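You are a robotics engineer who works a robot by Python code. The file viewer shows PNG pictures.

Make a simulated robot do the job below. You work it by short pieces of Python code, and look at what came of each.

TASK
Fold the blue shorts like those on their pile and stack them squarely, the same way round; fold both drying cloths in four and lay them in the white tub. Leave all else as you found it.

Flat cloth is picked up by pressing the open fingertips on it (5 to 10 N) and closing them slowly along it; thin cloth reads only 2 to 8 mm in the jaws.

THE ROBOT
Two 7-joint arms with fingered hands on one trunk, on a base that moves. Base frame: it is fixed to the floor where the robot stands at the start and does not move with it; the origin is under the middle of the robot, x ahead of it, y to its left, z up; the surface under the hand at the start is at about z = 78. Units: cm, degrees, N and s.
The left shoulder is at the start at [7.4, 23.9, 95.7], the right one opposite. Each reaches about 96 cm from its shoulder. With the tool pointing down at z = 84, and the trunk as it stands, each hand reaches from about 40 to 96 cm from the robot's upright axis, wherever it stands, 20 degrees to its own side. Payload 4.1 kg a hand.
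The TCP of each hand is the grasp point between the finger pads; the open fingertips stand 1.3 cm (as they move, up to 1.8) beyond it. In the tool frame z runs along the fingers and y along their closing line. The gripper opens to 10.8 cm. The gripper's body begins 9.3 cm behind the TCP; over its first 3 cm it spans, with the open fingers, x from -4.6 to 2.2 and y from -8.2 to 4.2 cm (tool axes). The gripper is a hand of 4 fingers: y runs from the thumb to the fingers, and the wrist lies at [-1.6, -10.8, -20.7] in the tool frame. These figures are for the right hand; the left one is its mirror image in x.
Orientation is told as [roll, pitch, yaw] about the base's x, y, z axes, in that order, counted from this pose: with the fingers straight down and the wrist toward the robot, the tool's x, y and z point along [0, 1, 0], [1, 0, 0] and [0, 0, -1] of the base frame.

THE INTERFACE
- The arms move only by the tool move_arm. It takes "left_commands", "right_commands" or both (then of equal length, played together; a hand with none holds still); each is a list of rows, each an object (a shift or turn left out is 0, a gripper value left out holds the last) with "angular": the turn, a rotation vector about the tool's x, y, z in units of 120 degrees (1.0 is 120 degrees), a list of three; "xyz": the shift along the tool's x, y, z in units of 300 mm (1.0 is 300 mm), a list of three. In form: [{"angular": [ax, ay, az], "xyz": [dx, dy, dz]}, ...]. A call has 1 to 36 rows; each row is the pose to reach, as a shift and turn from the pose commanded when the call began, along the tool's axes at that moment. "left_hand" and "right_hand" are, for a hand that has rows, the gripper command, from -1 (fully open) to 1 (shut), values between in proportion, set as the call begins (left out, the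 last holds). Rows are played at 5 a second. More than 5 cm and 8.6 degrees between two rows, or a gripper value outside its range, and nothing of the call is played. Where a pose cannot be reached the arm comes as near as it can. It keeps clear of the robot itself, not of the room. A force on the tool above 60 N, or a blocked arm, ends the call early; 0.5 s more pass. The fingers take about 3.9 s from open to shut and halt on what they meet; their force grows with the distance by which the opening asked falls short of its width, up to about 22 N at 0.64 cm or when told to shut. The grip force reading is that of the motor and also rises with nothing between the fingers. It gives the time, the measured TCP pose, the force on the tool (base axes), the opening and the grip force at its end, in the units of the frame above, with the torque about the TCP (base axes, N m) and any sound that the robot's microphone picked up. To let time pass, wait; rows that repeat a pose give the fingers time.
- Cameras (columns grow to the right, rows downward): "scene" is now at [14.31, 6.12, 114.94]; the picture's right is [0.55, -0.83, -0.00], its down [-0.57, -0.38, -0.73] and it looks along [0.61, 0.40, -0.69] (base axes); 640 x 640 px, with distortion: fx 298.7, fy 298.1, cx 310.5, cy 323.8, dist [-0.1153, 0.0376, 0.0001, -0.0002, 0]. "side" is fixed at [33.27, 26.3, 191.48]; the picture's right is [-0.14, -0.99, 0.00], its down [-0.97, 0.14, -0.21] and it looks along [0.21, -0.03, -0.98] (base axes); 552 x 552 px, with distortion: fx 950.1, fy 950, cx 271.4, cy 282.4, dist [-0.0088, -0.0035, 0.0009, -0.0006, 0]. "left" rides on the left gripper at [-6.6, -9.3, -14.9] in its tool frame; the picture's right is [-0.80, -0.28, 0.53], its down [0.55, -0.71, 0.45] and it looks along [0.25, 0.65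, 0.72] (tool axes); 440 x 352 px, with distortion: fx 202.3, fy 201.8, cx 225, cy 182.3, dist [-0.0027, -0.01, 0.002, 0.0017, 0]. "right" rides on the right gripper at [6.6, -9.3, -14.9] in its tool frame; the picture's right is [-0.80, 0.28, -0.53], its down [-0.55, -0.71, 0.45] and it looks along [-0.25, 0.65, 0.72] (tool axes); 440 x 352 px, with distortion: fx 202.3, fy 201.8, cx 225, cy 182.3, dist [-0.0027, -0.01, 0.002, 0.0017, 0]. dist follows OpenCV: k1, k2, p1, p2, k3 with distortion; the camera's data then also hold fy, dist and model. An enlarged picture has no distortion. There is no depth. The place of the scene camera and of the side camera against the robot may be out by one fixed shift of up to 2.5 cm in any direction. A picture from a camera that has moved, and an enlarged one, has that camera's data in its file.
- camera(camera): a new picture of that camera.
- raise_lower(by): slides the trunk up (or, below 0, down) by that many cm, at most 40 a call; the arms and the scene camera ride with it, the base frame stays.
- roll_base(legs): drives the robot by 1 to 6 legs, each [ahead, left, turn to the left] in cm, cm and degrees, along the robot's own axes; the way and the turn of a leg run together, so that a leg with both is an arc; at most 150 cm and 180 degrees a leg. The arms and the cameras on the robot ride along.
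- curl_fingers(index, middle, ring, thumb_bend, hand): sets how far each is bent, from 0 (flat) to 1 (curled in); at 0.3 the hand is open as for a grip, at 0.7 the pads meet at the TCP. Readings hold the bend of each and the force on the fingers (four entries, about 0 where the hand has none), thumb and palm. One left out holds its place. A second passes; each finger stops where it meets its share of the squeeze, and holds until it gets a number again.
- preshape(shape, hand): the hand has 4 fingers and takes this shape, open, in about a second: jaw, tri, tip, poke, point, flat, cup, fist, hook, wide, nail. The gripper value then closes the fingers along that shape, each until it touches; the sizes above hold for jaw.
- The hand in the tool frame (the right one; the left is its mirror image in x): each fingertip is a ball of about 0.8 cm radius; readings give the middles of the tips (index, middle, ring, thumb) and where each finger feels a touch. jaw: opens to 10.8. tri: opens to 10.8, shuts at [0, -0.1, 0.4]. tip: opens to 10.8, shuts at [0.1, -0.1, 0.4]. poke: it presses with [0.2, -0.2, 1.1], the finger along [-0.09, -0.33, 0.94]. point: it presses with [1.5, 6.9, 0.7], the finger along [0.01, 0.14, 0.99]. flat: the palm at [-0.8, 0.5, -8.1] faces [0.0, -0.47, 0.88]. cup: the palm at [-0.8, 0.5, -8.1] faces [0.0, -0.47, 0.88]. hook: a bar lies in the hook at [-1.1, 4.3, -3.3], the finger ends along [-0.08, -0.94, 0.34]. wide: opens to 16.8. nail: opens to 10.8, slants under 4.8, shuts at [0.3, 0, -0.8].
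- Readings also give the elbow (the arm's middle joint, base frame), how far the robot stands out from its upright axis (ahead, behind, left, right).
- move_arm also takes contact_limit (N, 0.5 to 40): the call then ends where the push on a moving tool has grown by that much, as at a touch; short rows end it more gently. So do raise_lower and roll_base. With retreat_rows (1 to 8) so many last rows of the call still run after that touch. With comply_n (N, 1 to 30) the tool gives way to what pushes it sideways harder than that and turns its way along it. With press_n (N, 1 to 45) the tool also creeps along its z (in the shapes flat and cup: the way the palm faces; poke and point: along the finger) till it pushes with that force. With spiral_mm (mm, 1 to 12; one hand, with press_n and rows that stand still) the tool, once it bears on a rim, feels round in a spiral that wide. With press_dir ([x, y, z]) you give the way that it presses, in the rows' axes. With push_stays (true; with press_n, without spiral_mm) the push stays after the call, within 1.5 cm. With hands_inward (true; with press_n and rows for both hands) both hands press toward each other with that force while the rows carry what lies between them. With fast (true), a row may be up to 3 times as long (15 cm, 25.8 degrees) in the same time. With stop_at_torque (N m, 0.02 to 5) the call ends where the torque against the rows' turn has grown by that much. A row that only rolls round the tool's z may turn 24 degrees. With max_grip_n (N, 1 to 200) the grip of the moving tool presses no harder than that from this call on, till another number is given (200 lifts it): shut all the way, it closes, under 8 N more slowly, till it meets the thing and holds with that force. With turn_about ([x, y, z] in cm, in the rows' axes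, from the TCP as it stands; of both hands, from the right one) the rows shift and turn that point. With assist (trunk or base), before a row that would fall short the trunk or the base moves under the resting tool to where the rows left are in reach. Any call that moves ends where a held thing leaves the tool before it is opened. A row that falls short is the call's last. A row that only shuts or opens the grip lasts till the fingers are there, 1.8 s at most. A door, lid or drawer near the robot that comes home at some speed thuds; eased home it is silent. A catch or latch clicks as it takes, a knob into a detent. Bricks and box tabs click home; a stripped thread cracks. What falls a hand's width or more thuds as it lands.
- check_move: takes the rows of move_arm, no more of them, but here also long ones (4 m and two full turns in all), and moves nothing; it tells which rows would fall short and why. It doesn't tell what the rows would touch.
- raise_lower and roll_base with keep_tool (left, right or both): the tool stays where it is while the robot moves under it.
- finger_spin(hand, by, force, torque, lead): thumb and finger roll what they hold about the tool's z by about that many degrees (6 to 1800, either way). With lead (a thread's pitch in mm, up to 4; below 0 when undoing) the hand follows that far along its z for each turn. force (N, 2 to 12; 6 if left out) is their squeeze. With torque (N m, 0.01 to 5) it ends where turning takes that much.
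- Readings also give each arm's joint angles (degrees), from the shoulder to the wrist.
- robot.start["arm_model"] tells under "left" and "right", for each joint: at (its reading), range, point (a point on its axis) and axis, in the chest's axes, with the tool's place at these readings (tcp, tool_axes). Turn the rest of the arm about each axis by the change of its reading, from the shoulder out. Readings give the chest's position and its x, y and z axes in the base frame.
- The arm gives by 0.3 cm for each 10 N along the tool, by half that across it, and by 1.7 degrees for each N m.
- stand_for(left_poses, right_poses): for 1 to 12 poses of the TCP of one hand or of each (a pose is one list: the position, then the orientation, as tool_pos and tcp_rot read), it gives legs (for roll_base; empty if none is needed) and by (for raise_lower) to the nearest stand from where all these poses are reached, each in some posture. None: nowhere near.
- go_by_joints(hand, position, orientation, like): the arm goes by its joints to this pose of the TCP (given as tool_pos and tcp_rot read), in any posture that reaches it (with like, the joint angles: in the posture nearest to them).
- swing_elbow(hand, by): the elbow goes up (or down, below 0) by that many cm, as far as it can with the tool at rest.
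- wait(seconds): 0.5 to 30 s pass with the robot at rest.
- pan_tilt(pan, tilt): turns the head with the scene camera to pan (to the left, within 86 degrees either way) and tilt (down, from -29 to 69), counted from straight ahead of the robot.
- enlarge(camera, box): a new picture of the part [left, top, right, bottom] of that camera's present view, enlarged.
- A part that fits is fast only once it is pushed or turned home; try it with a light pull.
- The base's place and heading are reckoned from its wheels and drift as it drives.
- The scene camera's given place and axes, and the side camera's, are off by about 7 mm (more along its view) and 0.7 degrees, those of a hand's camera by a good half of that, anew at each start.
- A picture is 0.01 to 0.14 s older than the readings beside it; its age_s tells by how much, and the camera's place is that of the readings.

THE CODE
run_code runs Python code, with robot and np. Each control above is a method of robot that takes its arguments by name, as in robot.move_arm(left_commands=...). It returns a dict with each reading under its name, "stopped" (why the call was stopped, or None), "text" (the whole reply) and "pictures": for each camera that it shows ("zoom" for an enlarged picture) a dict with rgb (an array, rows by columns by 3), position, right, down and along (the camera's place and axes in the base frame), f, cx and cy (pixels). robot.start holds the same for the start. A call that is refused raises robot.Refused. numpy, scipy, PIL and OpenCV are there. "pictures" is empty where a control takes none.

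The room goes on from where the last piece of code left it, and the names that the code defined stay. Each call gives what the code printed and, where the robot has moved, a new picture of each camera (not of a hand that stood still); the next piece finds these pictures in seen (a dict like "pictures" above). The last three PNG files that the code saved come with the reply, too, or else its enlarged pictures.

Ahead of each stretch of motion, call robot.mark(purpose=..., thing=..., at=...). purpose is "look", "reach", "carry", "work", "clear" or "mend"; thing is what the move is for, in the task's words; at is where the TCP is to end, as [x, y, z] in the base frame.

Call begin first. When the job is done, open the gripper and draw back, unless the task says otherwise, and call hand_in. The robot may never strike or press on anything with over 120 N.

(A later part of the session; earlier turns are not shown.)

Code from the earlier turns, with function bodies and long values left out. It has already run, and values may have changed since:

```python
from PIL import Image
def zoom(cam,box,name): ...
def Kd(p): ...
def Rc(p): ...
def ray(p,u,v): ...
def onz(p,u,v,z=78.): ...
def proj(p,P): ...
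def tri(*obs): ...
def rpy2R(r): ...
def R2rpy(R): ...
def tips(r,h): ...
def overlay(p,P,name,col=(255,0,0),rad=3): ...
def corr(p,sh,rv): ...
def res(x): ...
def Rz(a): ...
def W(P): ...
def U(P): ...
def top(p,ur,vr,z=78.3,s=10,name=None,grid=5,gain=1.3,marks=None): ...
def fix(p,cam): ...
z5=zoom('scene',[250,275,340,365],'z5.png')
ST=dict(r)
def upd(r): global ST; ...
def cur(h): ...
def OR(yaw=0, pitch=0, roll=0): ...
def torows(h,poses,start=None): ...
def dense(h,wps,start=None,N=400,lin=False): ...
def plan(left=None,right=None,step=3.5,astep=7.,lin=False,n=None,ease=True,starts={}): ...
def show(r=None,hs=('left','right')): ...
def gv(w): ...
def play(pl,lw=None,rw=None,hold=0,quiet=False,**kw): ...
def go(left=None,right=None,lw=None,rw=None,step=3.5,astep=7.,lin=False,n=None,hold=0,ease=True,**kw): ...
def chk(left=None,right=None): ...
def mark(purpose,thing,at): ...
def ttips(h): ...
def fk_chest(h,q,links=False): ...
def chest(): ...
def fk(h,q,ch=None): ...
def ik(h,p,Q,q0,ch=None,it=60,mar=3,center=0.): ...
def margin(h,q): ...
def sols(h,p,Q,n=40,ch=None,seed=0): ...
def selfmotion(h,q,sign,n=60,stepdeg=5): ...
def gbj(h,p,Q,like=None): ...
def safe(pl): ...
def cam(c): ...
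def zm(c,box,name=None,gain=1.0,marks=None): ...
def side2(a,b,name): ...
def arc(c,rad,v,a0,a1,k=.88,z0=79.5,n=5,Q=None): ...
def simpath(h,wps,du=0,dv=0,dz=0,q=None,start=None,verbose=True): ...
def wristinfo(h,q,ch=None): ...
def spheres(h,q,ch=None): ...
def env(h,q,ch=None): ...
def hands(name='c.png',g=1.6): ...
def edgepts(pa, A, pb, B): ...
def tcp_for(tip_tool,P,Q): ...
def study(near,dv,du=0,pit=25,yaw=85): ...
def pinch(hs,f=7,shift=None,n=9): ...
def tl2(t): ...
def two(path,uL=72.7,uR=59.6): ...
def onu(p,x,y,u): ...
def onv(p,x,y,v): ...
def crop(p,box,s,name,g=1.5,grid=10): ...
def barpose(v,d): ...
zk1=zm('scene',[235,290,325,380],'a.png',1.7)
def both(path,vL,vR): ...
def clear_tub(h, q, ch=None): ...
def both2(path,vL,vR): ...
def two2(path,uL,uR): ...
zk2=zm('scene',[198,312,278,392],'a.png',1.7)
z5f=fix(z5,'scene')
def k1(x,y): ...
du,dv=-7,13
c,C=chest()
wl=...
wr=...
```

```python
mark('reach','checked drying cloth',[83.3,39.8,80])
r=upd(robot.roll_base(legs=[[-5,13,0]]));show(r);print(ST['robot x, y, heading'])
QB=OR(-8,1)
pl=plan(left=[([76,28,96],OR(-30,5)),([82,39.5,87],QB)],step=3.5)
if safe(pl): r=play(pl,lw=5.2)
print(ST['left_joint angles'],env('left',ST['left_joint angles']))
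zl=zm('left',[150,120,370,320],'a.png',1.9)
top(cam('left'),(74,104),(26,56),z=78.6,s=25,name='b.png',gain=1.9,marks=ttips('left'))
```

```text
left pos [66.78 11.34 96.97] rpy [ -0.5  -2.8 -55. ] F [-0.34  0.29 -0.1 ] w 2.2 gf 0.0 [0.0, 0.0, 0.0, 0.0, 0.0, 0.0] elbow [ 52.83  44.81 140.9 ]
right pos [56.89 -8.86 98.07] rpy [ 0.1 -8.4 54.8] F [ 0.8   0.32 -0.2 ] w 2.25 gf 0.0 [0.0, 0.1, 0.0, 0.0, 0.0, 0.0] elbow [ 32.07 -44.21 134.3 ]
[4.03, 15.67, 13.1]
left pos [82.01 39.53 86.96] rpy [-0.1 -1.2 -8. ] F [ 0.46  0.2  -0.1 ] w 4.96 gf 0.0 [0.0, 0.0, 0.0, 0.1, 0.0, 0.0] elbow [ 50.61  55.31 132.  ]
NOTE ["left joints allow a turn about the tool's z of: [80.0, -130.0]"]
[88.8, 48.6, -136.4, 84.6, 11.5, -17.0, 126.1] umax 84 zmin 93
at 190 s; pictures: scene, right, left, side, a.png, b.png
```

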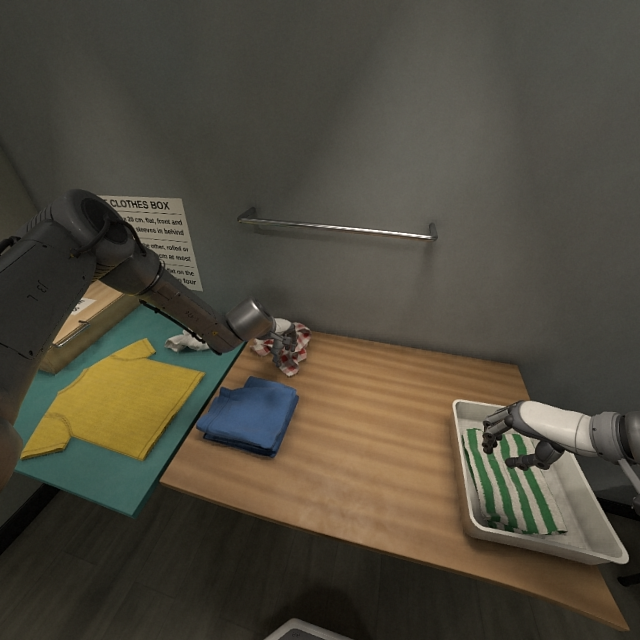

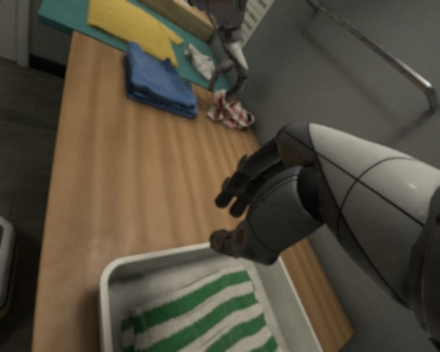

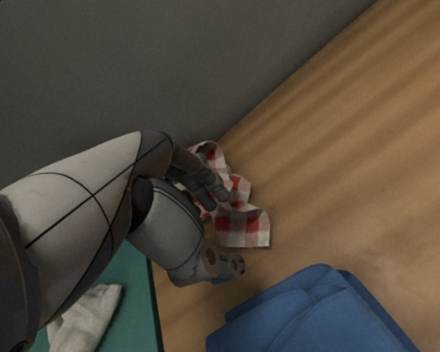

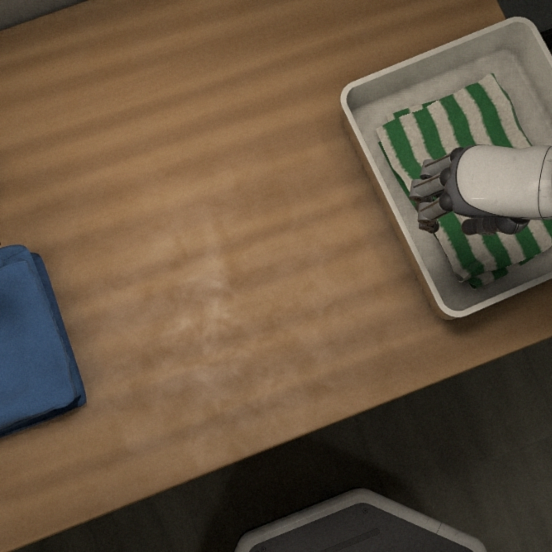

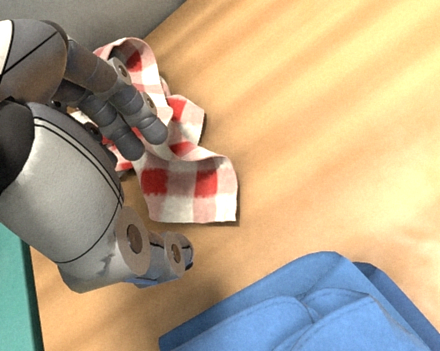

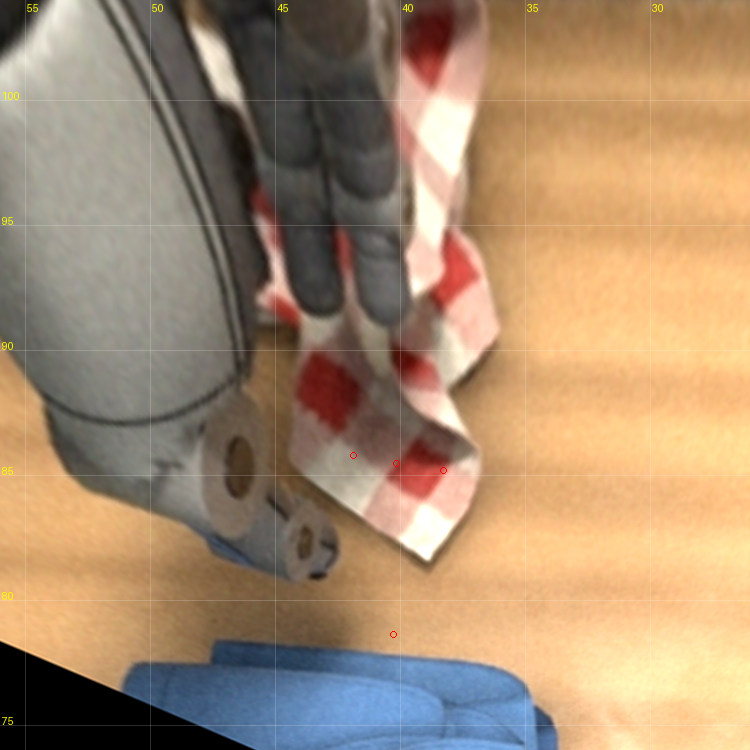

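```python
QB=OR(8,1)
pl=plan(left=[([83.2,39.4,82.5],QB),([83.2,39.4,79.9],QB)],step=2)
if safe(pl):
    r=play(pl,lw=4.6)
    r=play({'left':[cur('left')]*6},press_n=8);print(ttips('left'))
    p_=cur('left')[0];d_=QB[:,1]*np.array([1,1,0])
    r=play({'left':[(p_+d_*1.6*min(1,(i+1)/8),QB) for i in range(12)]},lw=0,press_n=8)
    print(ST['left_fingertips'])
    zm('left',[160,150,300,290],'a.png',2.0)
    mark('carry','checked drying cloth',[68,22,136])
    r=go(left=[(p_+np.array([0,-2,9]),OR(0,8))],step=2)
    print(ST['left_fingertips'])
    zm('left',[140,130,340,330],'b.png',2.0)
```

```text
left pos [83.12 39.41 79.9 ] rpy [ 0.4 -1.   7.7] F [ 1.58 -0.28 -0.6 ] w 4.68 gf 0.2 [0.1, 0.1, 0.0, 0.0, 0.0, 0.0] elbow [ 51.06  53.77 124.  ]
NOTE ["left joints allow a turn about the tool's z of: [80.0, -90.0]"]
left pos [83.21 39.32 79.33] rpy [ 0.2 -0.9  7.8] F [ 1.12 -0.89  9.2 ] w 4.59 gf 0.0 [0.1, 0.0, 0.1, 0.1, 8.5, 0.0] elbow [ 51.11  53.55 123.3 ]
NOTE ["left joints allow a turn about the tool's z of: [80.0, -90.0]"]
[[86.39 38.8  79.  ]
 [86.14 40.76 79.02]
 [85.89 42.54 79.3 ]
 [80.09 39.16 78.95]]
left pos [84.77 39.55 79.31] rpy [-0.1 -0.9  8.2] F [-0.61  0.04  7.2 ] w 0.0 gf 21.9 [0.0, 0.0, 0.0, 0.0, 0.0, 0.0] elbow [ 51.41  52.65 122.9 ]
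NOTE ["left joints allow a turn about the tool's z of: [70.0, -80.0]"]
[[-0.97, 0.11, 0.37], [0.83, -0.13, 0.47], [2.84, -0.04, -0.05], [-0.2, -0.42, 0.4]]
left pos [83.19 37.38 88.1 ] rpy [ 0.2 -8.  -0.1] F [-0.16  1.48 -0.4 ] w 0.0 gf 2.4 [0.0, 0.0, 0.1, 0.1, 0.0, 0.0] elbow [ 49.7   57.08 128.5 ]
NOTE ["left joints allow a turn about the tool's z of: [110.0, -130.0]"]
[[-0.93, 0.44, 0.53], [1.11, 0.36, 0.38], [2.78, 0.45, -0.02], [-0.11, -0.55, 0.3]]
at 198 s; pictures: scene, left, side, a.png, b.png
```

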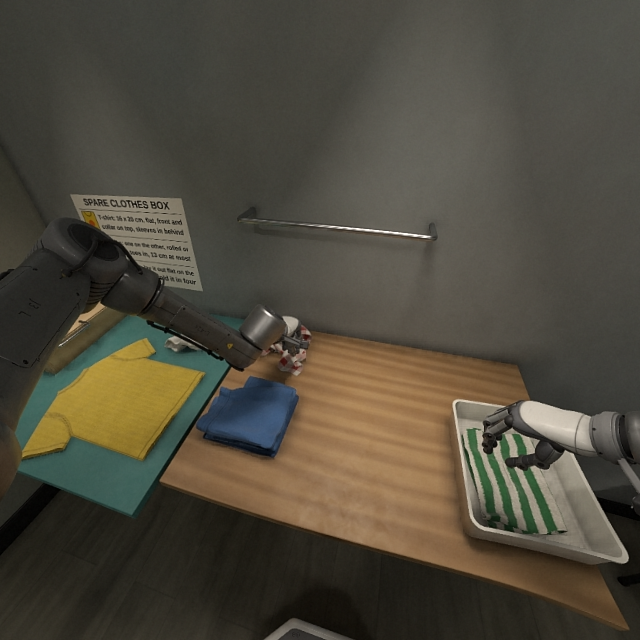

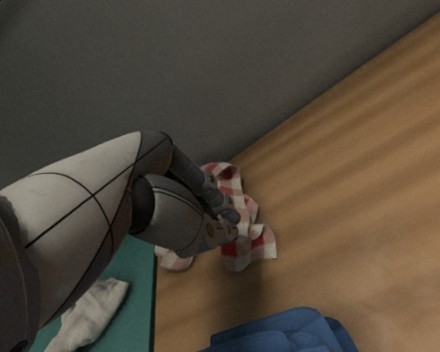

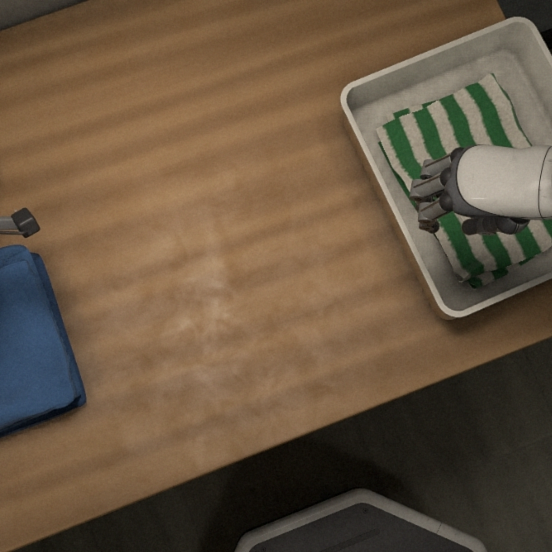

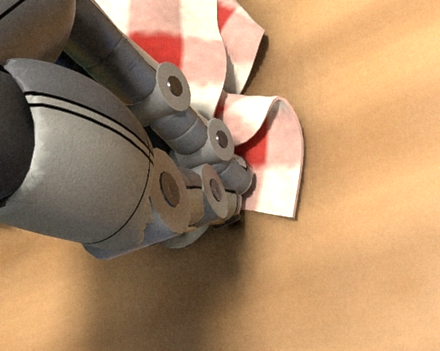

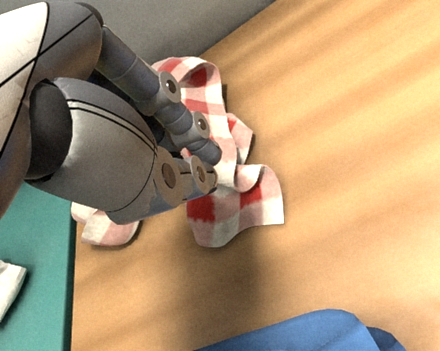

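```python
top(cam('left'),(74,104),(26,56),z=78.6,s=25,name='b.png',gain=1.9,marks=ttips('left'))
zs=zm('scene',[262,330,322,390],'a.png',1.8)
zl=zm('left',[195,175,305,285],'c.png',2.0)
```

```text
at 198 s; pictures: b.png, a.png, c.png
```

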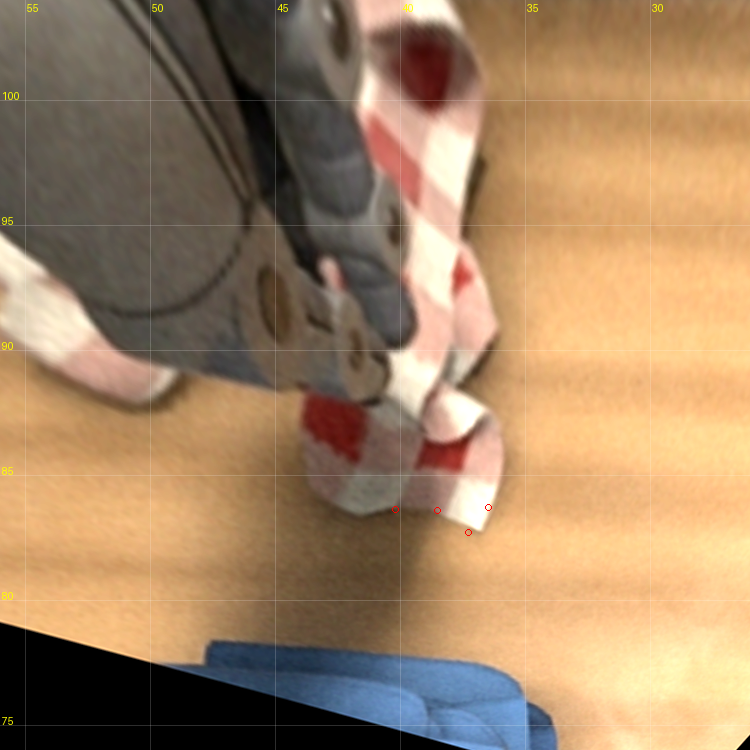

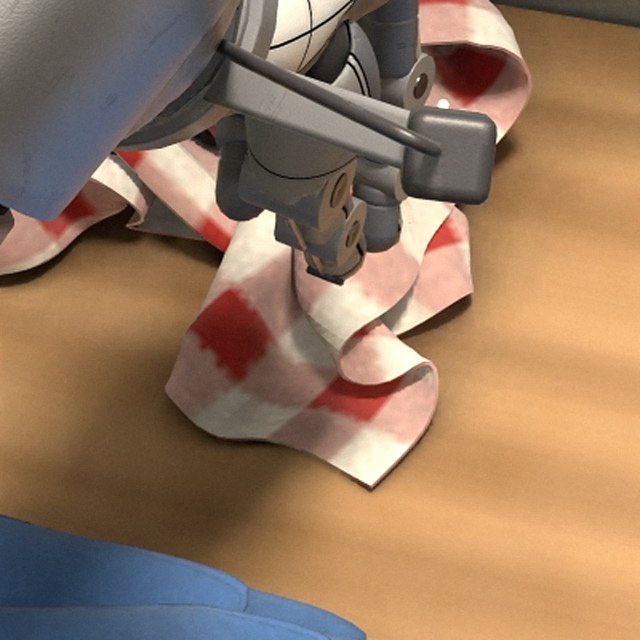

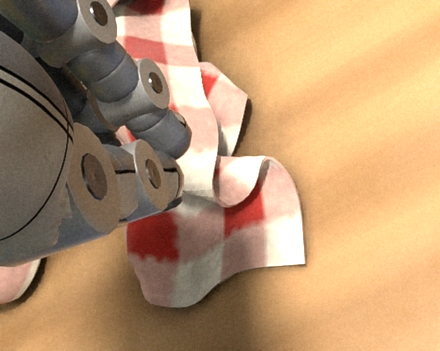

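```python
for n,obs in [('B',[(zs,372,489),(zl,304,264)]),('A',[(zs,165,390),(zl,143,293)]),('redc',[(zs,236,379),(zl,176,258)])]:
    P,e=tri(*obs);print(n,U(P),e)
for yaw in(60,78):
    Q=OR(yaw,1)
    for du in(0,7):
        q=simpath('left',[([84,39.5,84],Q),([84.4,40,79.4],Q),([80,34,100],OR(30,15))],du,start=(cur('left')[0]+np.array([du,0,0]),cur('left')[1]))
chk(left=[([84,39.5,84],OR(78,1)),([84.4,40,79.4],OR(78,1))])
```

```text
B [83.29 36.89 77.34] [0.2, 0.2]
A [84.97 43.71 78.08] [0.22, 0.22]
redc [85.4  41.59 78.58] [0.15, 0.15]
    [84. 39. 84.] [ 49.  25. -53.  66.  16. -90. 101.] e 0.00 elbow [ 47.  47. 106.]
    [84. 40. 79.] [ 45.  14. -37.  50.  -0. -83.  94.] e 0.00 elbow [ 45.  41. 103.]
    [ 80.  34. 100.] [ 37.  15. -27.  96. -15. -96.  59.] e 0.00 elbow [ 41.  43. 100.]
left du 0 dv 0 dz 0 worst 0.00 margin 19
    [84. 39. 84.] [ 40.  30. -51.  85.  13. -99. 104.] e 0.00 elbow [ 49.  51. 104.]
    [84. 40. 79.] [ 33.  13. -29.  71. -11. -93.  90.] e 0.00 elbow [46. 43. 97.]
    [ 80.  34. 100.] [  28.    7.  -22.  108.  -26. -100.   48.] e 0.00 elbow [43. 39. 95.]
left du 7 dv 0 dz 0 worst 0.00 margin 14
    [84. 39. 84.] [ 52.  19. -49.  55.  16. -96. 111.] e 0.00 elbow [ 48.  43. 107.]
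    [84. 40. 79.] [ 53.   8. -35.  34.   2. -86. 108.] e 0.00 elbow [ 48.  36. 106.]
    [ 80.  34. 100.] [ 37.  13. -26.  96. -17. -96.  57.] e 0.00 elbow [41. 42. 99.]
left du 0 dv 0 dz 0 worst 0.00 margin 18
    [84. 39. 84.] [  42.   24.  -47.   77.   12. -108.  114.] e 0.00 elbow [ 51.  47. 103.]
    [84. 40. 79.] [ 37.   3. -15.  58. -23. -97.  97.] e 0.00 elbow [48. 36. 98.]
    [ 80.  34. 100.] [ 27.   3. -19. 107. -29. -98.  45.] e 0.00 elbow [42. 37. 95.]
left du 7 dv 0 dz 0 worst 0.00 margin 6
every row is in reach
left fingertips at the last pose, as now bent (base frame): [[73.7, 59.1, 78.9], [71.8, 58.8, 79.0], [70.0, 58.9, 79.3], [72.9, 57.9, 79.0]]
at 198 s; pictures: scene, side
```

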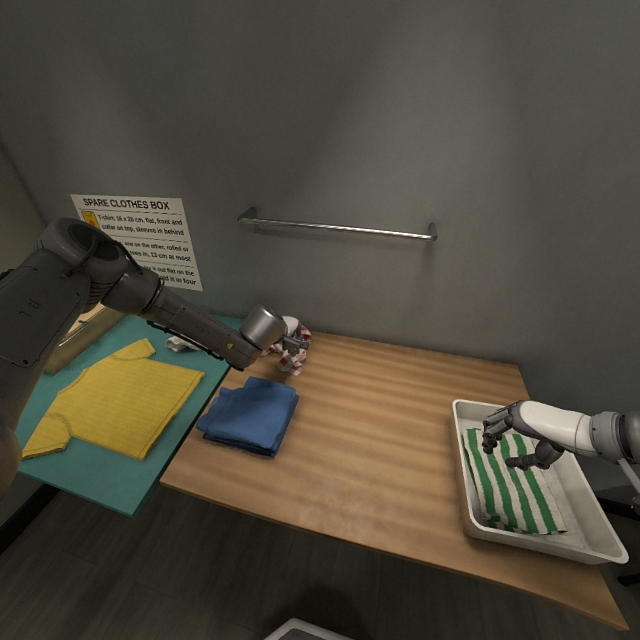

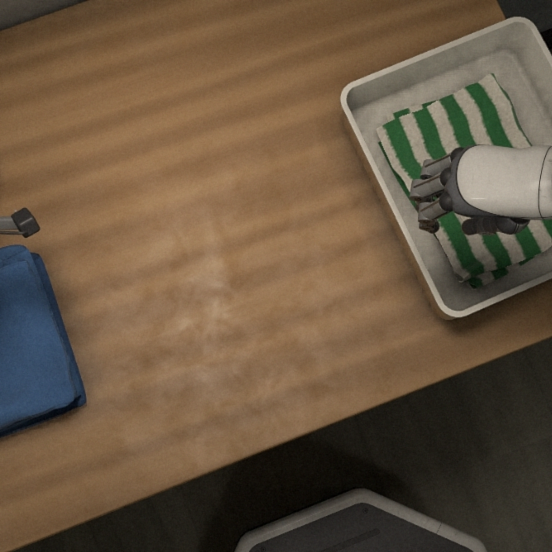

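```python
mark('mend','checked drying cloth',[84.6,40,79.4])
QB=OR(72,1)
pl=plan(left=[([84,38.8,86],OR(45,3)),([84.6,39.9,82],QB)],step=2.5)
if safe(pl): r=play(pl,lw=3.9)
print(ST['left_joint angles'],env('left',ST['left_joint angles']),ttips('left'))
top(cam('left'),(76,96),(28,50),z=78.5,s=30,name='b.png',gain=2.0,marks=ttips('left'))
zl=zm('left',[160,150,320,310],'c.png',2.0)
```

```text
left pos [84.58 39.87 81.95] rpy [ 0.1 -0.9 72.1] F [-0.43 -0.93  0.5 ] w 3.74 gf 0.0 [0.0, 0.0, 0.0, 0.0, 0.1, 0.0] elbow [ 53.75  43.97 121.1 ]
NOTE ["left joints allow a turn about the tool's z of: [140.0, -20.0]"]
[77.2, 27.5, -112.8, 61.2, 69.3, -72.4, 135.7] umax 91 zmin 88 [[86.17 42.12 81.57]
 [84.44 42.71 81.54]
 [82.71 43.44 81.98]
 [83.53 37.28 81.62]]
at 200 s; pictures: scene, left, side, b.png, c.png
```

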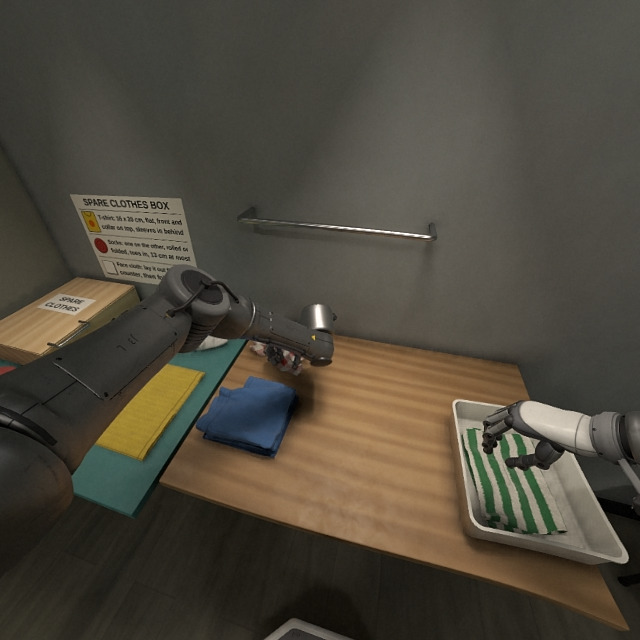

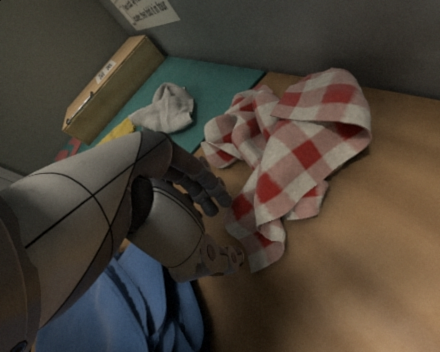

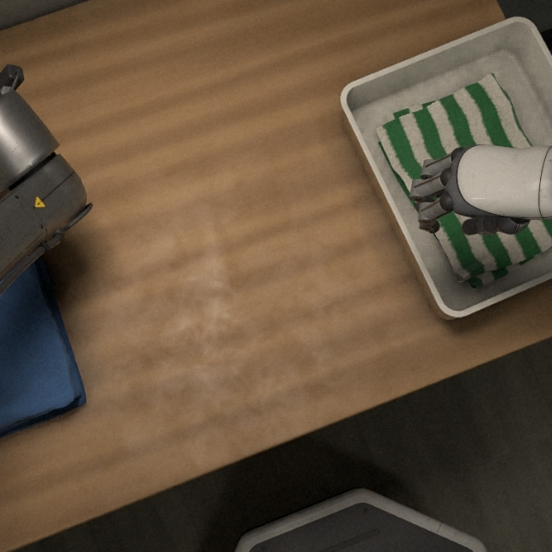

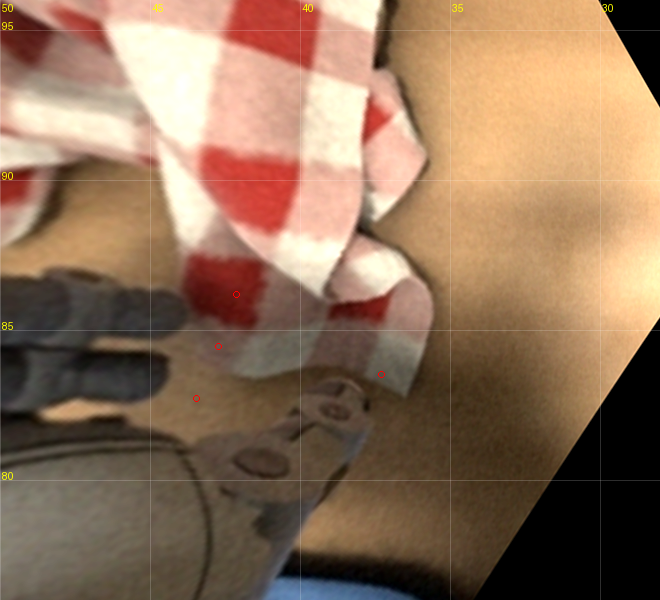

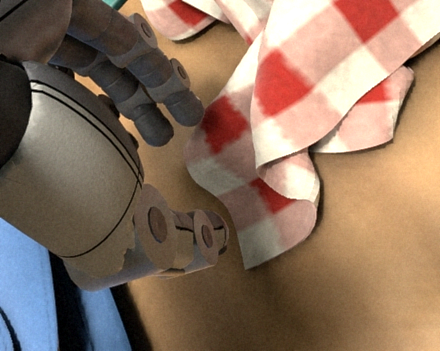

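```python
QB=OR(76,1)
r=go(left=[([85.15,39.75,79.9],QB)],n=2,ease=False)
r=play({'left':[cur('left')]*7},press_n=9);print(ttips('left'))
r=play({'left':[cur('left')]*11},lw=0,press_n=9)
print(ST['left_fingertips'])
zm('left',[160,150,300,290],'a.png',2.0)
mark('carry','checked drying cloth',[68,22,136])
r=go(left=[([84,37.5,87],OR(65,5))],step=2)
print(ST['left_fingertips'])
zm('left',[140,130,340,330],'b.png',2.0)
```

```text
left pos [85.28 39.71 79.91] rpy [-0.1 -1.1 75.8] F [ 0.1  -0.44  0.5 ] w 3.74 gf 0.0 [0.0, 0.0, 0.1, 0.0, 0.1, 0.0] elbow [ 53.41  41.27 118.2 ]
NOTE ["left joints allow a turn about the tool's z of: [140.0, -10.0]"]
left pos [85.27 39.78 79.36] rpy [-0.2 -1.2 75.8] F [-0.9   0.11  8.5 ] w 3.88 gf 0.2 [0.1, 0.1, 0.0, 0.1, 0.6, 0.0] elbow [ 53.2   40.81 117.5 ]
NOTE ["left joints allow a turn about the tool's z of: [130.0, -10.0]"]
[[86.77 42.16 79.01]
 [84.95 42.62 78.96]
 [83.18 43.23 79.39]
 [84.39 37.14 79.01]]
left pos [85.3  39.86 79.45] rpy [-0.3 -1.2 75.9] F [-1.25  1.23  9.3 ] w 0.0 gf 22.4 [0.1, 0.0, 0.0, 0.0, 0.0, 0.1] elbow [ 53.22  40.91 117.5 ]
NOTE ["left joints allow a turn about the tool's z of: [130.0, -10.0]"]
[[-0.65, 0.84, 0.45], [1.03, 0.17, 0.41], [2.81, 0.02, 0.01], [-0.15, -0.53, 0.27]]
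left pos [83.91 37.39 86.57] rpy [-0.1 -4.8 65.1] F [-1.45 -0.06 -1.  ] w 0.0 gf 21.9 [0.0, 0.1, 0.0, 0.0, 0.0, 0.0] elbow [ 54.13  45.11 124.91]
NOTE ["left joints allow a turn about the tool's z of: [150.0, -40.0]"]
[[-0.67, 0.82, 0.56], [1.03, 0.29, 0.42], [2.81, 0.02, 0.01], [-0.15, -0.53, 0.27]]
at 209 s; pictures: scene, left, side, a.png, b.png
```

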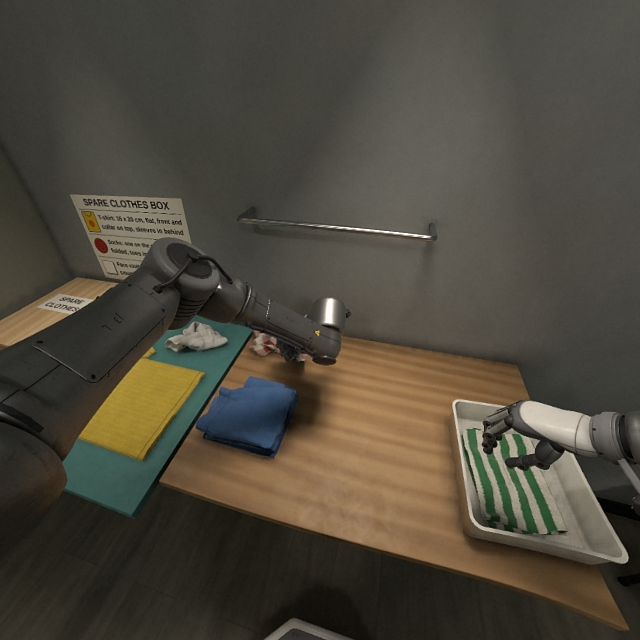

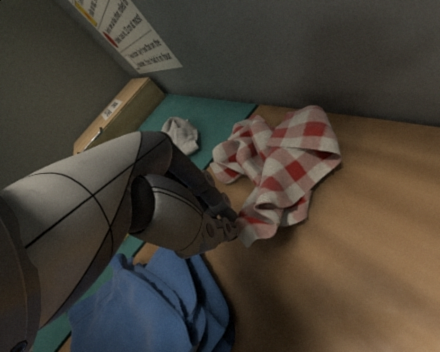

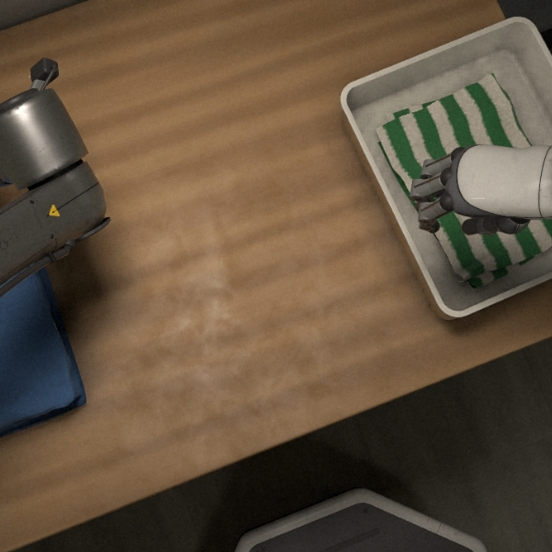

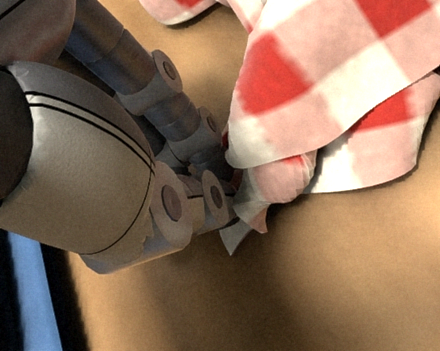

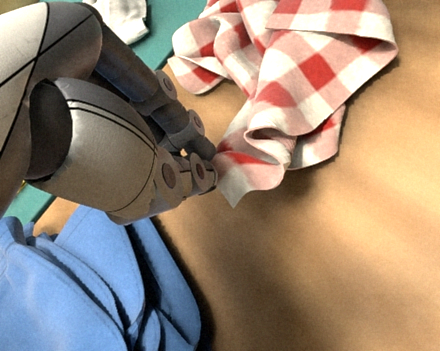

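```python
w=dict(left=[([84,32,100],OR(35,12)),([84,24,118],OR(8,22)),([81,20,132],OR(-10,32)),([75,20,138],OR(-15,35))])
q=simpath('left',w['left']);print(env('left',q))
pl=plan(**w,step=3.0)
if safe(pl): r=play(pl,hold=5)
print(ST['left_joint angles'],ST['left_fingertips'])
zs=zm('scene',[230,130,530,470],'a.png',1.6)
```

```text
[84. 32. 99.] [ 61.  36. -67.  91.  23. -95. 100.] e 0.00 elbow [ 50.  51. 116.]
    [ 84.  24. 117.] [ 71.  41. -60. 104.  24. -89.  80.] e 0.00 elbow [ 52.  52. 123.]
    [ 81.  20. 132.] [ 82.  49. -59. 113.  32. -77.  74.] e 0.00 elbow [ 51.  55. 132.]
    [ 75.  20. 138.] [ 88.  57. -58. 123.  39. -76.  76.] e 0.00 elbow [ 48.  58. 137.]
left du 0 dv 0 dz 0 worst 0.00 margin 20
umax 73 zmin 130
left pos [ 75.06  20.06 137.97] rpy [  0.1 -34.8 -14.9] F [-0.26 -0.25 -0.5 ] w 0.0 gf 21.9 [0.0, 0.1, 0.0, 0.0, 0.0, 0.0] elbow [ 40.02  57.45 153.  ]
NOTE ["left joints allow a turn about the tool's z of: [60.0, -100.0]"]
[124.7, 65.0, -107.1, 123.2, 37.2, -51.8, 102.2] [[-0.7, 0.56, 0.42], [1.03, 0.29, 0.42], [2.81, 0.02, 0.01], [-0.17, -0.39, 0.24]]
at 215 s; pictures: scene, left, side, a.png
```

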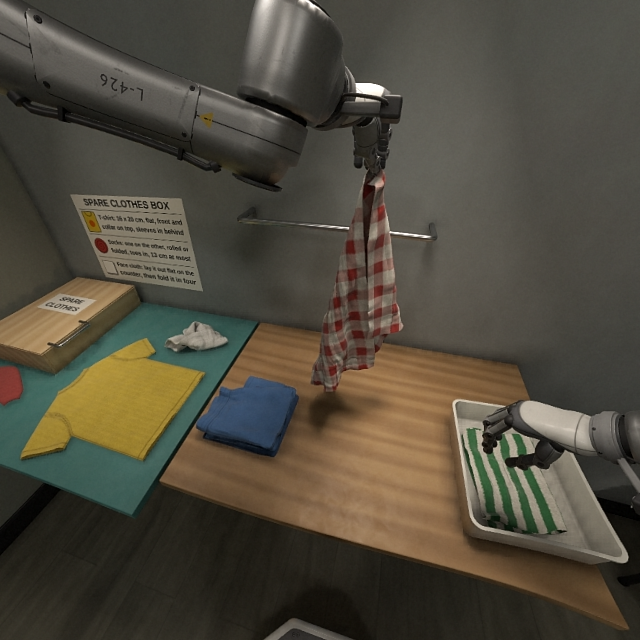

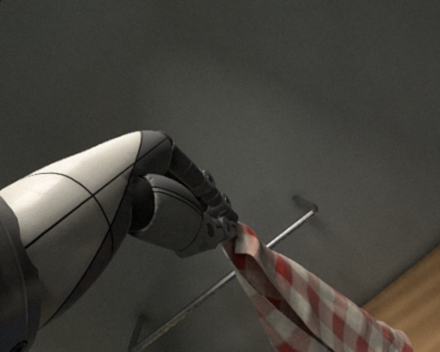

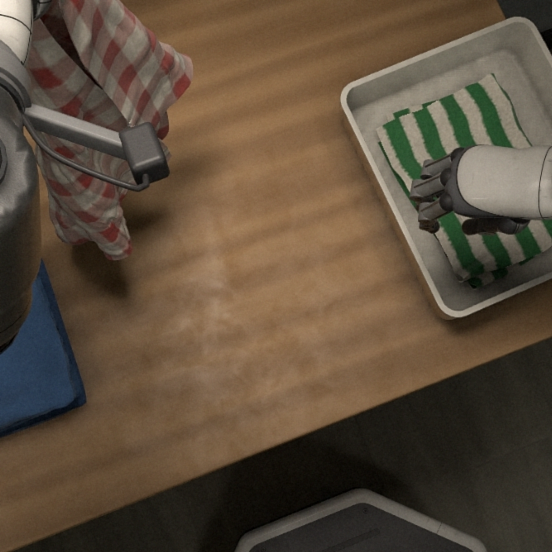

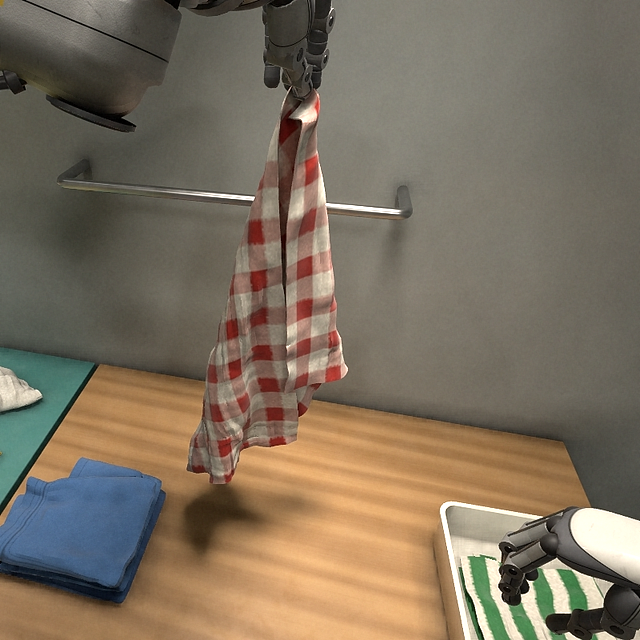

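```python
import time;time.sleep(3)
zs=zm('scene',[325,275,425,375],'a.png',1.9)
zd=zm('side',[20,0,240,220],'b.png',1.9)
zr=zm('right',[100,0,320,176],'c.png',1.9)
```

```text
at 219 s; pictures: a.png, b.png, c.png
```

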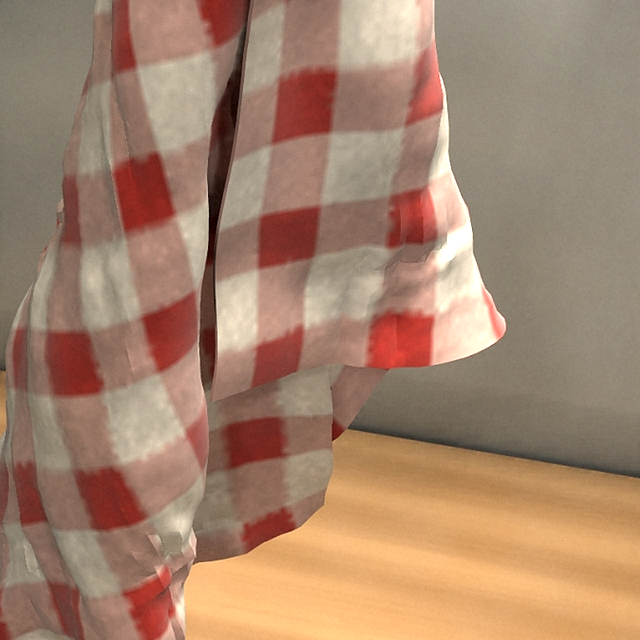

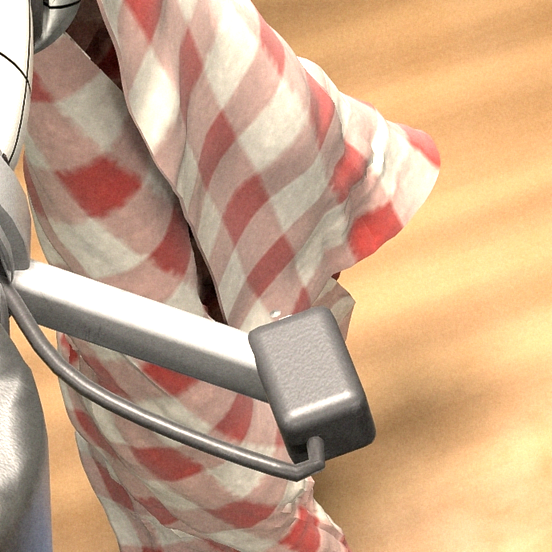

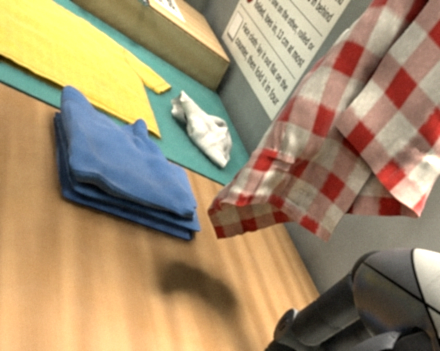

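```python
zr=zm('right',[230,10,340,120],'c.png',1.9)
for n,obs in [('red on long hem',[(zs,402,341),(zd,372,232)]),('bend',[(zs,505,325),(zd,440,165)]),('red 2',[(zs,288,234),(zd,243,208)]),('red 1',[(zs,279,360),(zd,270,265)]),('red left',[(zs,143,190),(zd,100,186)])]:
    P,e=tri(*obs);print(n,U(P),e)
print(proj(zr,W(np.array([[70,18,107.],[72,18,107],[74,18,107]]))))
```

```text
red on long hem [ 77.02  13.14 105.74] [0.13, 0.13]
bend [ 78.54   9.79 105.97] [0.12, 0.12]
red 2 [ 78.39  17.44 108.51] [0.2, 0.2]
red 1 [ 78.49  17.16 102.9 ] [0.11, 0.11]
red left [ 81.79  22.52 107.19] [0.59, 0.59]
[[165.75 123.64]
 [188.47 141.77]
 [209.61 158.63]]
at 219 s; pictures: c.png
```

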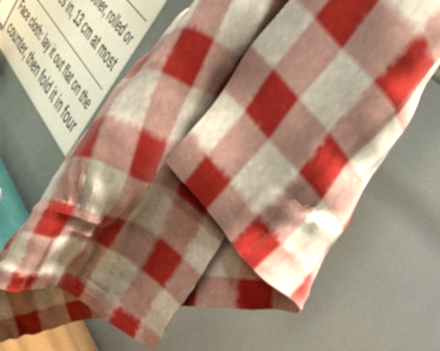

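```python
PT={}
for n,obs in [('C',[(zs,212,402),(zr,166,160)]),('red 1',[(zs,279,360),(zr,205,182)]),('red hem',[(zs,402,341),(zr,256,244)]),('red 2',[(zs,288,234),(zr,269,103)]),('bend',[(zs,505,325),(zr,302,310)]),('red left',[(zs,143,190),(zr,186,53)]),('red left2',[(zs,172,333),(zr,147,157)]),('red behind',[(zs,257,442),(zr,162,263)]),('hem up',[(zs,216,274),(zr,226,86)])]:
    P,e=tri(*obs);PT[n]=U(P);print(n,U(P),e)
show()
```

```text
C [ 72.48  19.17 105.45] [0.0, 0.0]
red 1 [ 74.29  17.28 106.12] [0.09, 0.09]
red hem [ 76.8   13.32 105.83] [0.07, 0.07]
red 2 [ 74.7   17.67 110.87] [0.17, 0.17]
bend [ 79.73   9.75 105.09] [0.0, 0.0]
red left [ 73.44  22.93 110.85] [1.71, 1.71]
red left2 [ 73.97  21.32 105.41] [1.23, 1.23]
red behind [ 76.07  17.57 100.92] [0.01, 0.01]
hem up [ 73.23  19.67 109.99] [0.13, 0.13]
left pos [ 75.06  20.06 137.97] rpy [  0.1 -34.8 -14.9] F [-0.26 -0.25 -0.5 ] w 0.0 gf 21.9 [0.0, 0.1, 0.0, 0.0, 0.0, 0.0] elbow [ 40.02  57.45 153.  ]
right pos [56.87 -8.86 98.1 ] rpy [ 0.1 -8.4 54.8] F [0.04 1.43 0.6 ] w 2.25 gf 0.1 [0.1, 0.0, 0.0, 0.1, 0.0, 0.0] elbow [ 32.04 -44.3  134.3 ]
at 219 s; pictures: none, as the robot has not moved
```

```python
def handshake(az,down=0):
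    z=np.array([np.cos(np.radians(az))*np.cos(np.radians(down)),np.sin(np.radians(az))*np.cos(np.radians(down)),-np.sin(np.radians(down))])
    y=np.array([np.sin(np.radians(az)),-np.cos(np.radians(az)),0]);return np.stack([np.cross(y,z),y,z],1)
for yaw,pit,pos in((65,20,[72,16,137]),(65,35,[72,20,137]),(50,25,[72,14,137])):
    print('left',yaw,pit);q=simpath('left',[(pos,OR(yaw,pit))]);chk(left=[(pos,OR(yaw,pit))])
for az in(10,26):
  for dn in(0,15):
    Q=handshake(az,dn)
    print('right',az,dn)
    q=simpath('right',[([60,0,103],Q),([72,14,106],Q),([68,8,118],OR(15,50)),([66,-1,126],OR(10,25))])
```

```text
left 65 20
    [ 72.  16. 137.] [ 134.   23. -105.   82.   99. -113.  131.] e 0.00 elbow [ 45.  30. 156.]
left du 0 dv 0 dz 0 worst 0.00 margin 2
every row is in reach
left fingertips at the last pose, as now bent (base frame): [[67.1, 32.9, 136.8], [65.4, 33.0, 136.7], [63.5, 32.9, 137.0], [66.4, 32.0, 136.7]]
left 65 35
    [ 72.  20. 137.] [ 137.   23. -114.   91.   94. -114.  135.] e 0.00 elbow [ 43.  29. 157.]
left du 0 dv 0 dz 0 worst 0.00 margin 1
every row is in reach
left fingertips at the last pose, as now bent (base frame): [[66.2, 36.8, 137.0], [64.5, 36.9, 136.8], [62.6, 36.8, 137.0], [65.5, 36.0, 136.6]]
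left 50 25
    [ 72.  14. 137.] [ 131.   27.  -99.   93.   86. -111.  128.] e 0.00 elbow [ 46.  32. 155.]
left du 0 dv 0 dz 0 worst 0.00 margin 4
every row is in reach
left fingertips at the last pose, as now bent (base frame): [[67.7, 30.8, 136.9], [66.0, 31.3, 136.7], [64.2, 31.7, 137.0], [66.8, 30.1, 136.6]]
right 10 0
    [ 60.  -1. 103.] [-32. -22. -15. 120. -46.   0.  85.] e 10.60 elbow [ 1.  6. 95.]
    [ 72.  14. 106.] [  3. -22.   5. 116.  14.   1.  -7.] e 32.69 elbow [19.  4. 92.]
    [ 68.   8. 118.] [ 32.  22. -41. 133. -20. -73.  49.] e 0.00 elbow [ 38. -21.  98.]
    [ 66.  -1. 126.] [ 62.  57. -40. 142.  38. -95.  72.] e 0.00 elbow [ 45. -36. 124.]
right du 0 dv 0 dz 0 worst 32.69 margin 1
right 10 15
    [ 60.  -1. 103.] [-12.  -6. -34. 123. -69. -57. 125.] e 0.00 elbow [10. -5. 90.]
    [ 72.  14. 106.] [ 20. -13. -38.  91. -70. -82. 144.] e 0.00 elbow [29.  1. 93.]
    [ 68.   8. 118.] [ 32.  23. -42. 133. -20. -74.  50.] e 0.00 elbow [ 38. -21.  98.]
    [ 66.  -1. 126.] [ 63.  58. -40. 142.  38. -94.  72.] e 0.00 elbow [ 45. -36. 124.]
right du 0 dv 0 dz 0 worst 0.00 margin 2
right 26 0
    [ 60.  -1. 103.] [-23. -18. -20. 124. -40. -16.  99.] e 0.00 elbow [ 5.  3. 93.]
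    [ 72.  14. 106.] [ 13.  -5. -38.  96. -73. -56. 158.] e 0.00 elbow [25. -5. 91.]
    [ 68.   8. 118.] [ 33.  26. -43. 133. -20. -74.  53.] e 0.00 elbow [ 39. -23. 100.]
    [ 66.  -1. 126.] [ 63.  58. -41. 142.  38. -94.  73.] e 0.00 elbow [ 44. -36. 125.]
right du 0 dv 0 dz 0 worst 0.41 margin 1
right 26 15
    [ 60.  -1. 103.] [-13.   0. -30. 130. -47. -49. 110.] e 0.00 elbow [ 9. -9. 89.]
    [ 72.  14. 106.] [ 15.  -8. -37. 102. -58. -67. 133.] e 0.00 elbow [26. -2. 92.]
    [ 68.   8. 118.] [ 33.  24. -42. 133. -20. -74.  51.] e 0.00 elbow [ 39. -22.  99.]
    [ 66.  -1. 126.] [ 63.  58. -41. 142.  38. -94.  72.] e 0.00 elbow [ 45. -36. 124.]
right du 0 dv 0 dz 0 worst 0.00 margin 1
at 219 s; pictures: scene, side
```

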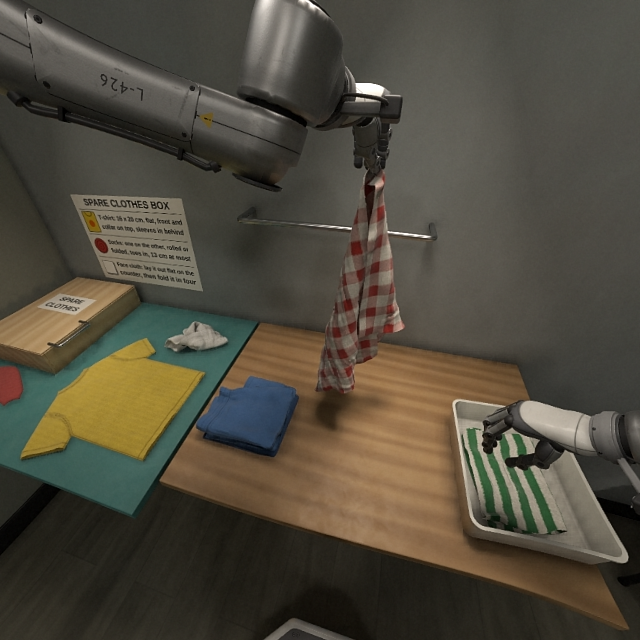

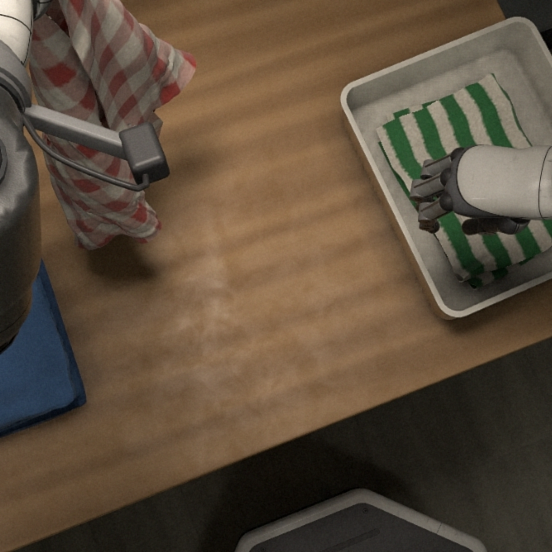

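```python
def best(h,p,Q,seeds):
    b=None
    for s in seeds:
        q,e=ik(h,p,Q,s,it=70,center=25,mar=1)
        if e<.1 and q[5]<0 and (b is None or margin(h,q)>margin(h,b)): b=q
    return b
seeds=[[60,45,-60,110,30,-60,70],[30,10,-40,100,-40,-60,110],[110,40,-90,100,60,-70,110],[40,30,-30,110,0,-40,40]]
for pos in([74,6],[80,14]):
  for z in(138,150):
    for D,pit in((75,20),(95,5)):
        bl=best('left',[pos[0],pos[1],z],OR(D-15,pit),seeds)
        s=''
        for dn in(0,20,35):
            br=best('right',[pos[0],pos[1]-1,z-30.5],handshake(D-54,dn),seeds)
            s+=' | dn%d '%dn+('None' if br is None else str(br.round(0).astype(int))+' m%d'%margin('right',br))
        print(pos,z,D,'L',None if bl is None else (bl.round(0).astype(int).tolist(),round(margin('left',bl))),s)
```

```text
[74, 6] 138 75 L ([132, 7, -102, 58, 94, -114, 119], 1)  | dn0 [ 11  -3 -28 101 -69 -52 151] m19 | dn20 [ 18  -6 -29 108 -50 -73 121] m17 | dn35 [ 25  -8 -26 109 -44 -89 107] m14
[74, 6] 138 95 L None  | dn0 [  7  -6 -19 110 -34 -32 116] m16 | dn20 [ 16   3 -26 118 -25 -64 107] m26 | dn35 [ 24   3 -25 118 -20 -84  97] m25
[74, 6] 150 75 L None  | dn0 [ 23  -6 -27 112 -56 -65 131] m17 | dn20 [ 33  -9 -24 115 -46 -88 108] m14 | dn35 [  41  -11  -19  112  -42 -103   96] m11
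[74, 6] 150 95 L None  | dn0 [ 20   0 -22 121 -27 -56 114] m22 | dn20 [ 31   2 -21 125 -19 -84 101] m19 | dn35 [  40    0  -18  122  -17 -102   90] m13
[80, 14] 138 75 L ([124, 16, -98, 59, 81, -113, 113], 2)  | dn0 [ 25  -5 -32  84 -70 -59 162] m10 | dn20 [ 30  -9 -31  90 -52 -74 132] m14 | dn35 [ 36 -10 -28  90 -43 -88 118] m12
[80, 14] 138 95 L None  | dn0 [ 17 -12 -18  92 -50 -29 130] m10 | dn20 [ 26  -2 -28 101 -30 -61 115] m21 | dn35 [ 34   0 -30 101 -22 -80 107] m23
[80, 14] 150 75 L None  | dn0 [ 34  -8 -29  94 -60 -67 143] m14 | dn20 [ 42 -10 -26  96 -46 -86 120] m12 | dn35 [  50  -11  -23   93  -39 -100  109] m11
[80, 14] 150 95 L None  | dn0 [ 29  -6 -23 104 -36 -51 124] m17 | dn20 [ 39  -1 -26 108 -23 -78 110] m22 | dn35 [ 47  -2 -24 105 -17 -94 100] m20
at 219 s; pictures: none, as the robot has not moved
```

```python
for pos in([76,12,138],):
  for D in(80,95):
    for pit,rol in((0,-30),(0,-50),(15,-40)):
        Q=OR(D-15,pit,rol)
        bl=best('left',pos,Q,seeds)
        print(D,pit,rol,'z',Q[:,2],'y',Q[:,1],None if bl is None else (bl.round(0).astype(int).tolist(),round(margin('left',bl)),fk('left',bl)[2][3].round(0)))
Q=OR(75,0,-45);simpath('left',[([76,12,138],Q)]);chk(left=[([76,12,138],Q)])
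for az,dn in((36,25),(36,35)):
    Q=handshake(az,dn);P=np.array([76,10,107.5])
    q=simpath('right',[(P-12*Q[:,2],Q),(P,Q)]);print(env('right',q));chk(right=[(P-12*Q[:,2],Q),(P,Q)])
```

```text
80 0 -30 z [ 0.45 -0.21 -0.87] y [0.42 0.91 0.  ] ([124, 35, -88, 94, 83, -100, 154], 15, array([ 48.,  39., 153.]))
80 0 -50 z [ 0.69 -0.32 -0.64] y [0.42 0.91 0.  ] ([77, -20, -2, 89, -44, -113, 88], 2, array([ 47.,  16., 119.]))
80 15 -40 z [ 0.67 -0.09 -0.74] y [0.41 0.88 0.26] ([116, 33, -84, 103, 61, -111, 158], 4, array([ 50.,  39., 149.]))
95 0 -30 z [ 0.49 -0.09 -0.87] y [0.17 0.98 0.  ] ([130, 29, -96, 85, 94, -103, 163], 9, array([ 46.,  33., 155.]))
95 0 -50 z [ 0.75 -0.13 -0.64] y [0.17 0.98 0.  ] None
95 15 -40 z [ 0.67  0.08 -0.74] y [0.17 0.95 0.26] ([128, 26, -98, 93, 79, -110, 169], 3, array([ 47.,  32., 154.]))
    [ 76.  12. 138.] [ 113.   33.  -77.  100.   66. -114.  171.] e 0.24 elbow [ 51.  39. 147.]
left du 0 dv 0 dz 0 worst 0.24 margin 1
every row is in reach
left fingertips at the last pose, as now bent (base frame): [[71.9, 30.0, 138.2], [70.7, 29.7, 137.0], [69.1, 29.5, 136.0], [71.4, 29.0, 138.0]]
    [ 67.   3. 113.] [ 21.  11. -33. 134. -24. -88. 106.] e 0.00 elbow [ 31. -15.  93.]
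    [ 76.  10. 108.] [ 23.  -3. -29. 109. -33. -72. 111.] e 0.00 elbow [32. -6. 93.]
right du 0 dv 0 dz 0 worst 0.00 margin 2
umax 72 zmin 87
every row is in reach
right fingertips at the last pose, as now bent (base frame): [[73.5, 26.8, 108.1], [73.0, 26.2, 106.4], [72.4, 25.4, 105.0], [70.3, 28.9, 107.3]]
    [ 68.   4. 114.] [  34.   18.  -37.  134.  -14. -106.  110.] e 0.00 elbow [ 39. -18.  98.]
    [ 76.  10. 108.] [ 28.  -4. -28. 108. -30. -84. 103.] e 0.00 elbow [35. -5. 95.]
right du 0 dv 0 dz 0 worst 0.00 margin 1
umax 72 zmin 88
every row is in reach
right fingertips at the last pose, as now bent (base frame): [[73.6, 26.9, 108.0], [72.9, 26.0, 106.5], [72.1, 25.1, 105.2], [70.3, 28.8, 107.2]]
at 219 s; pictures: scene, side
```

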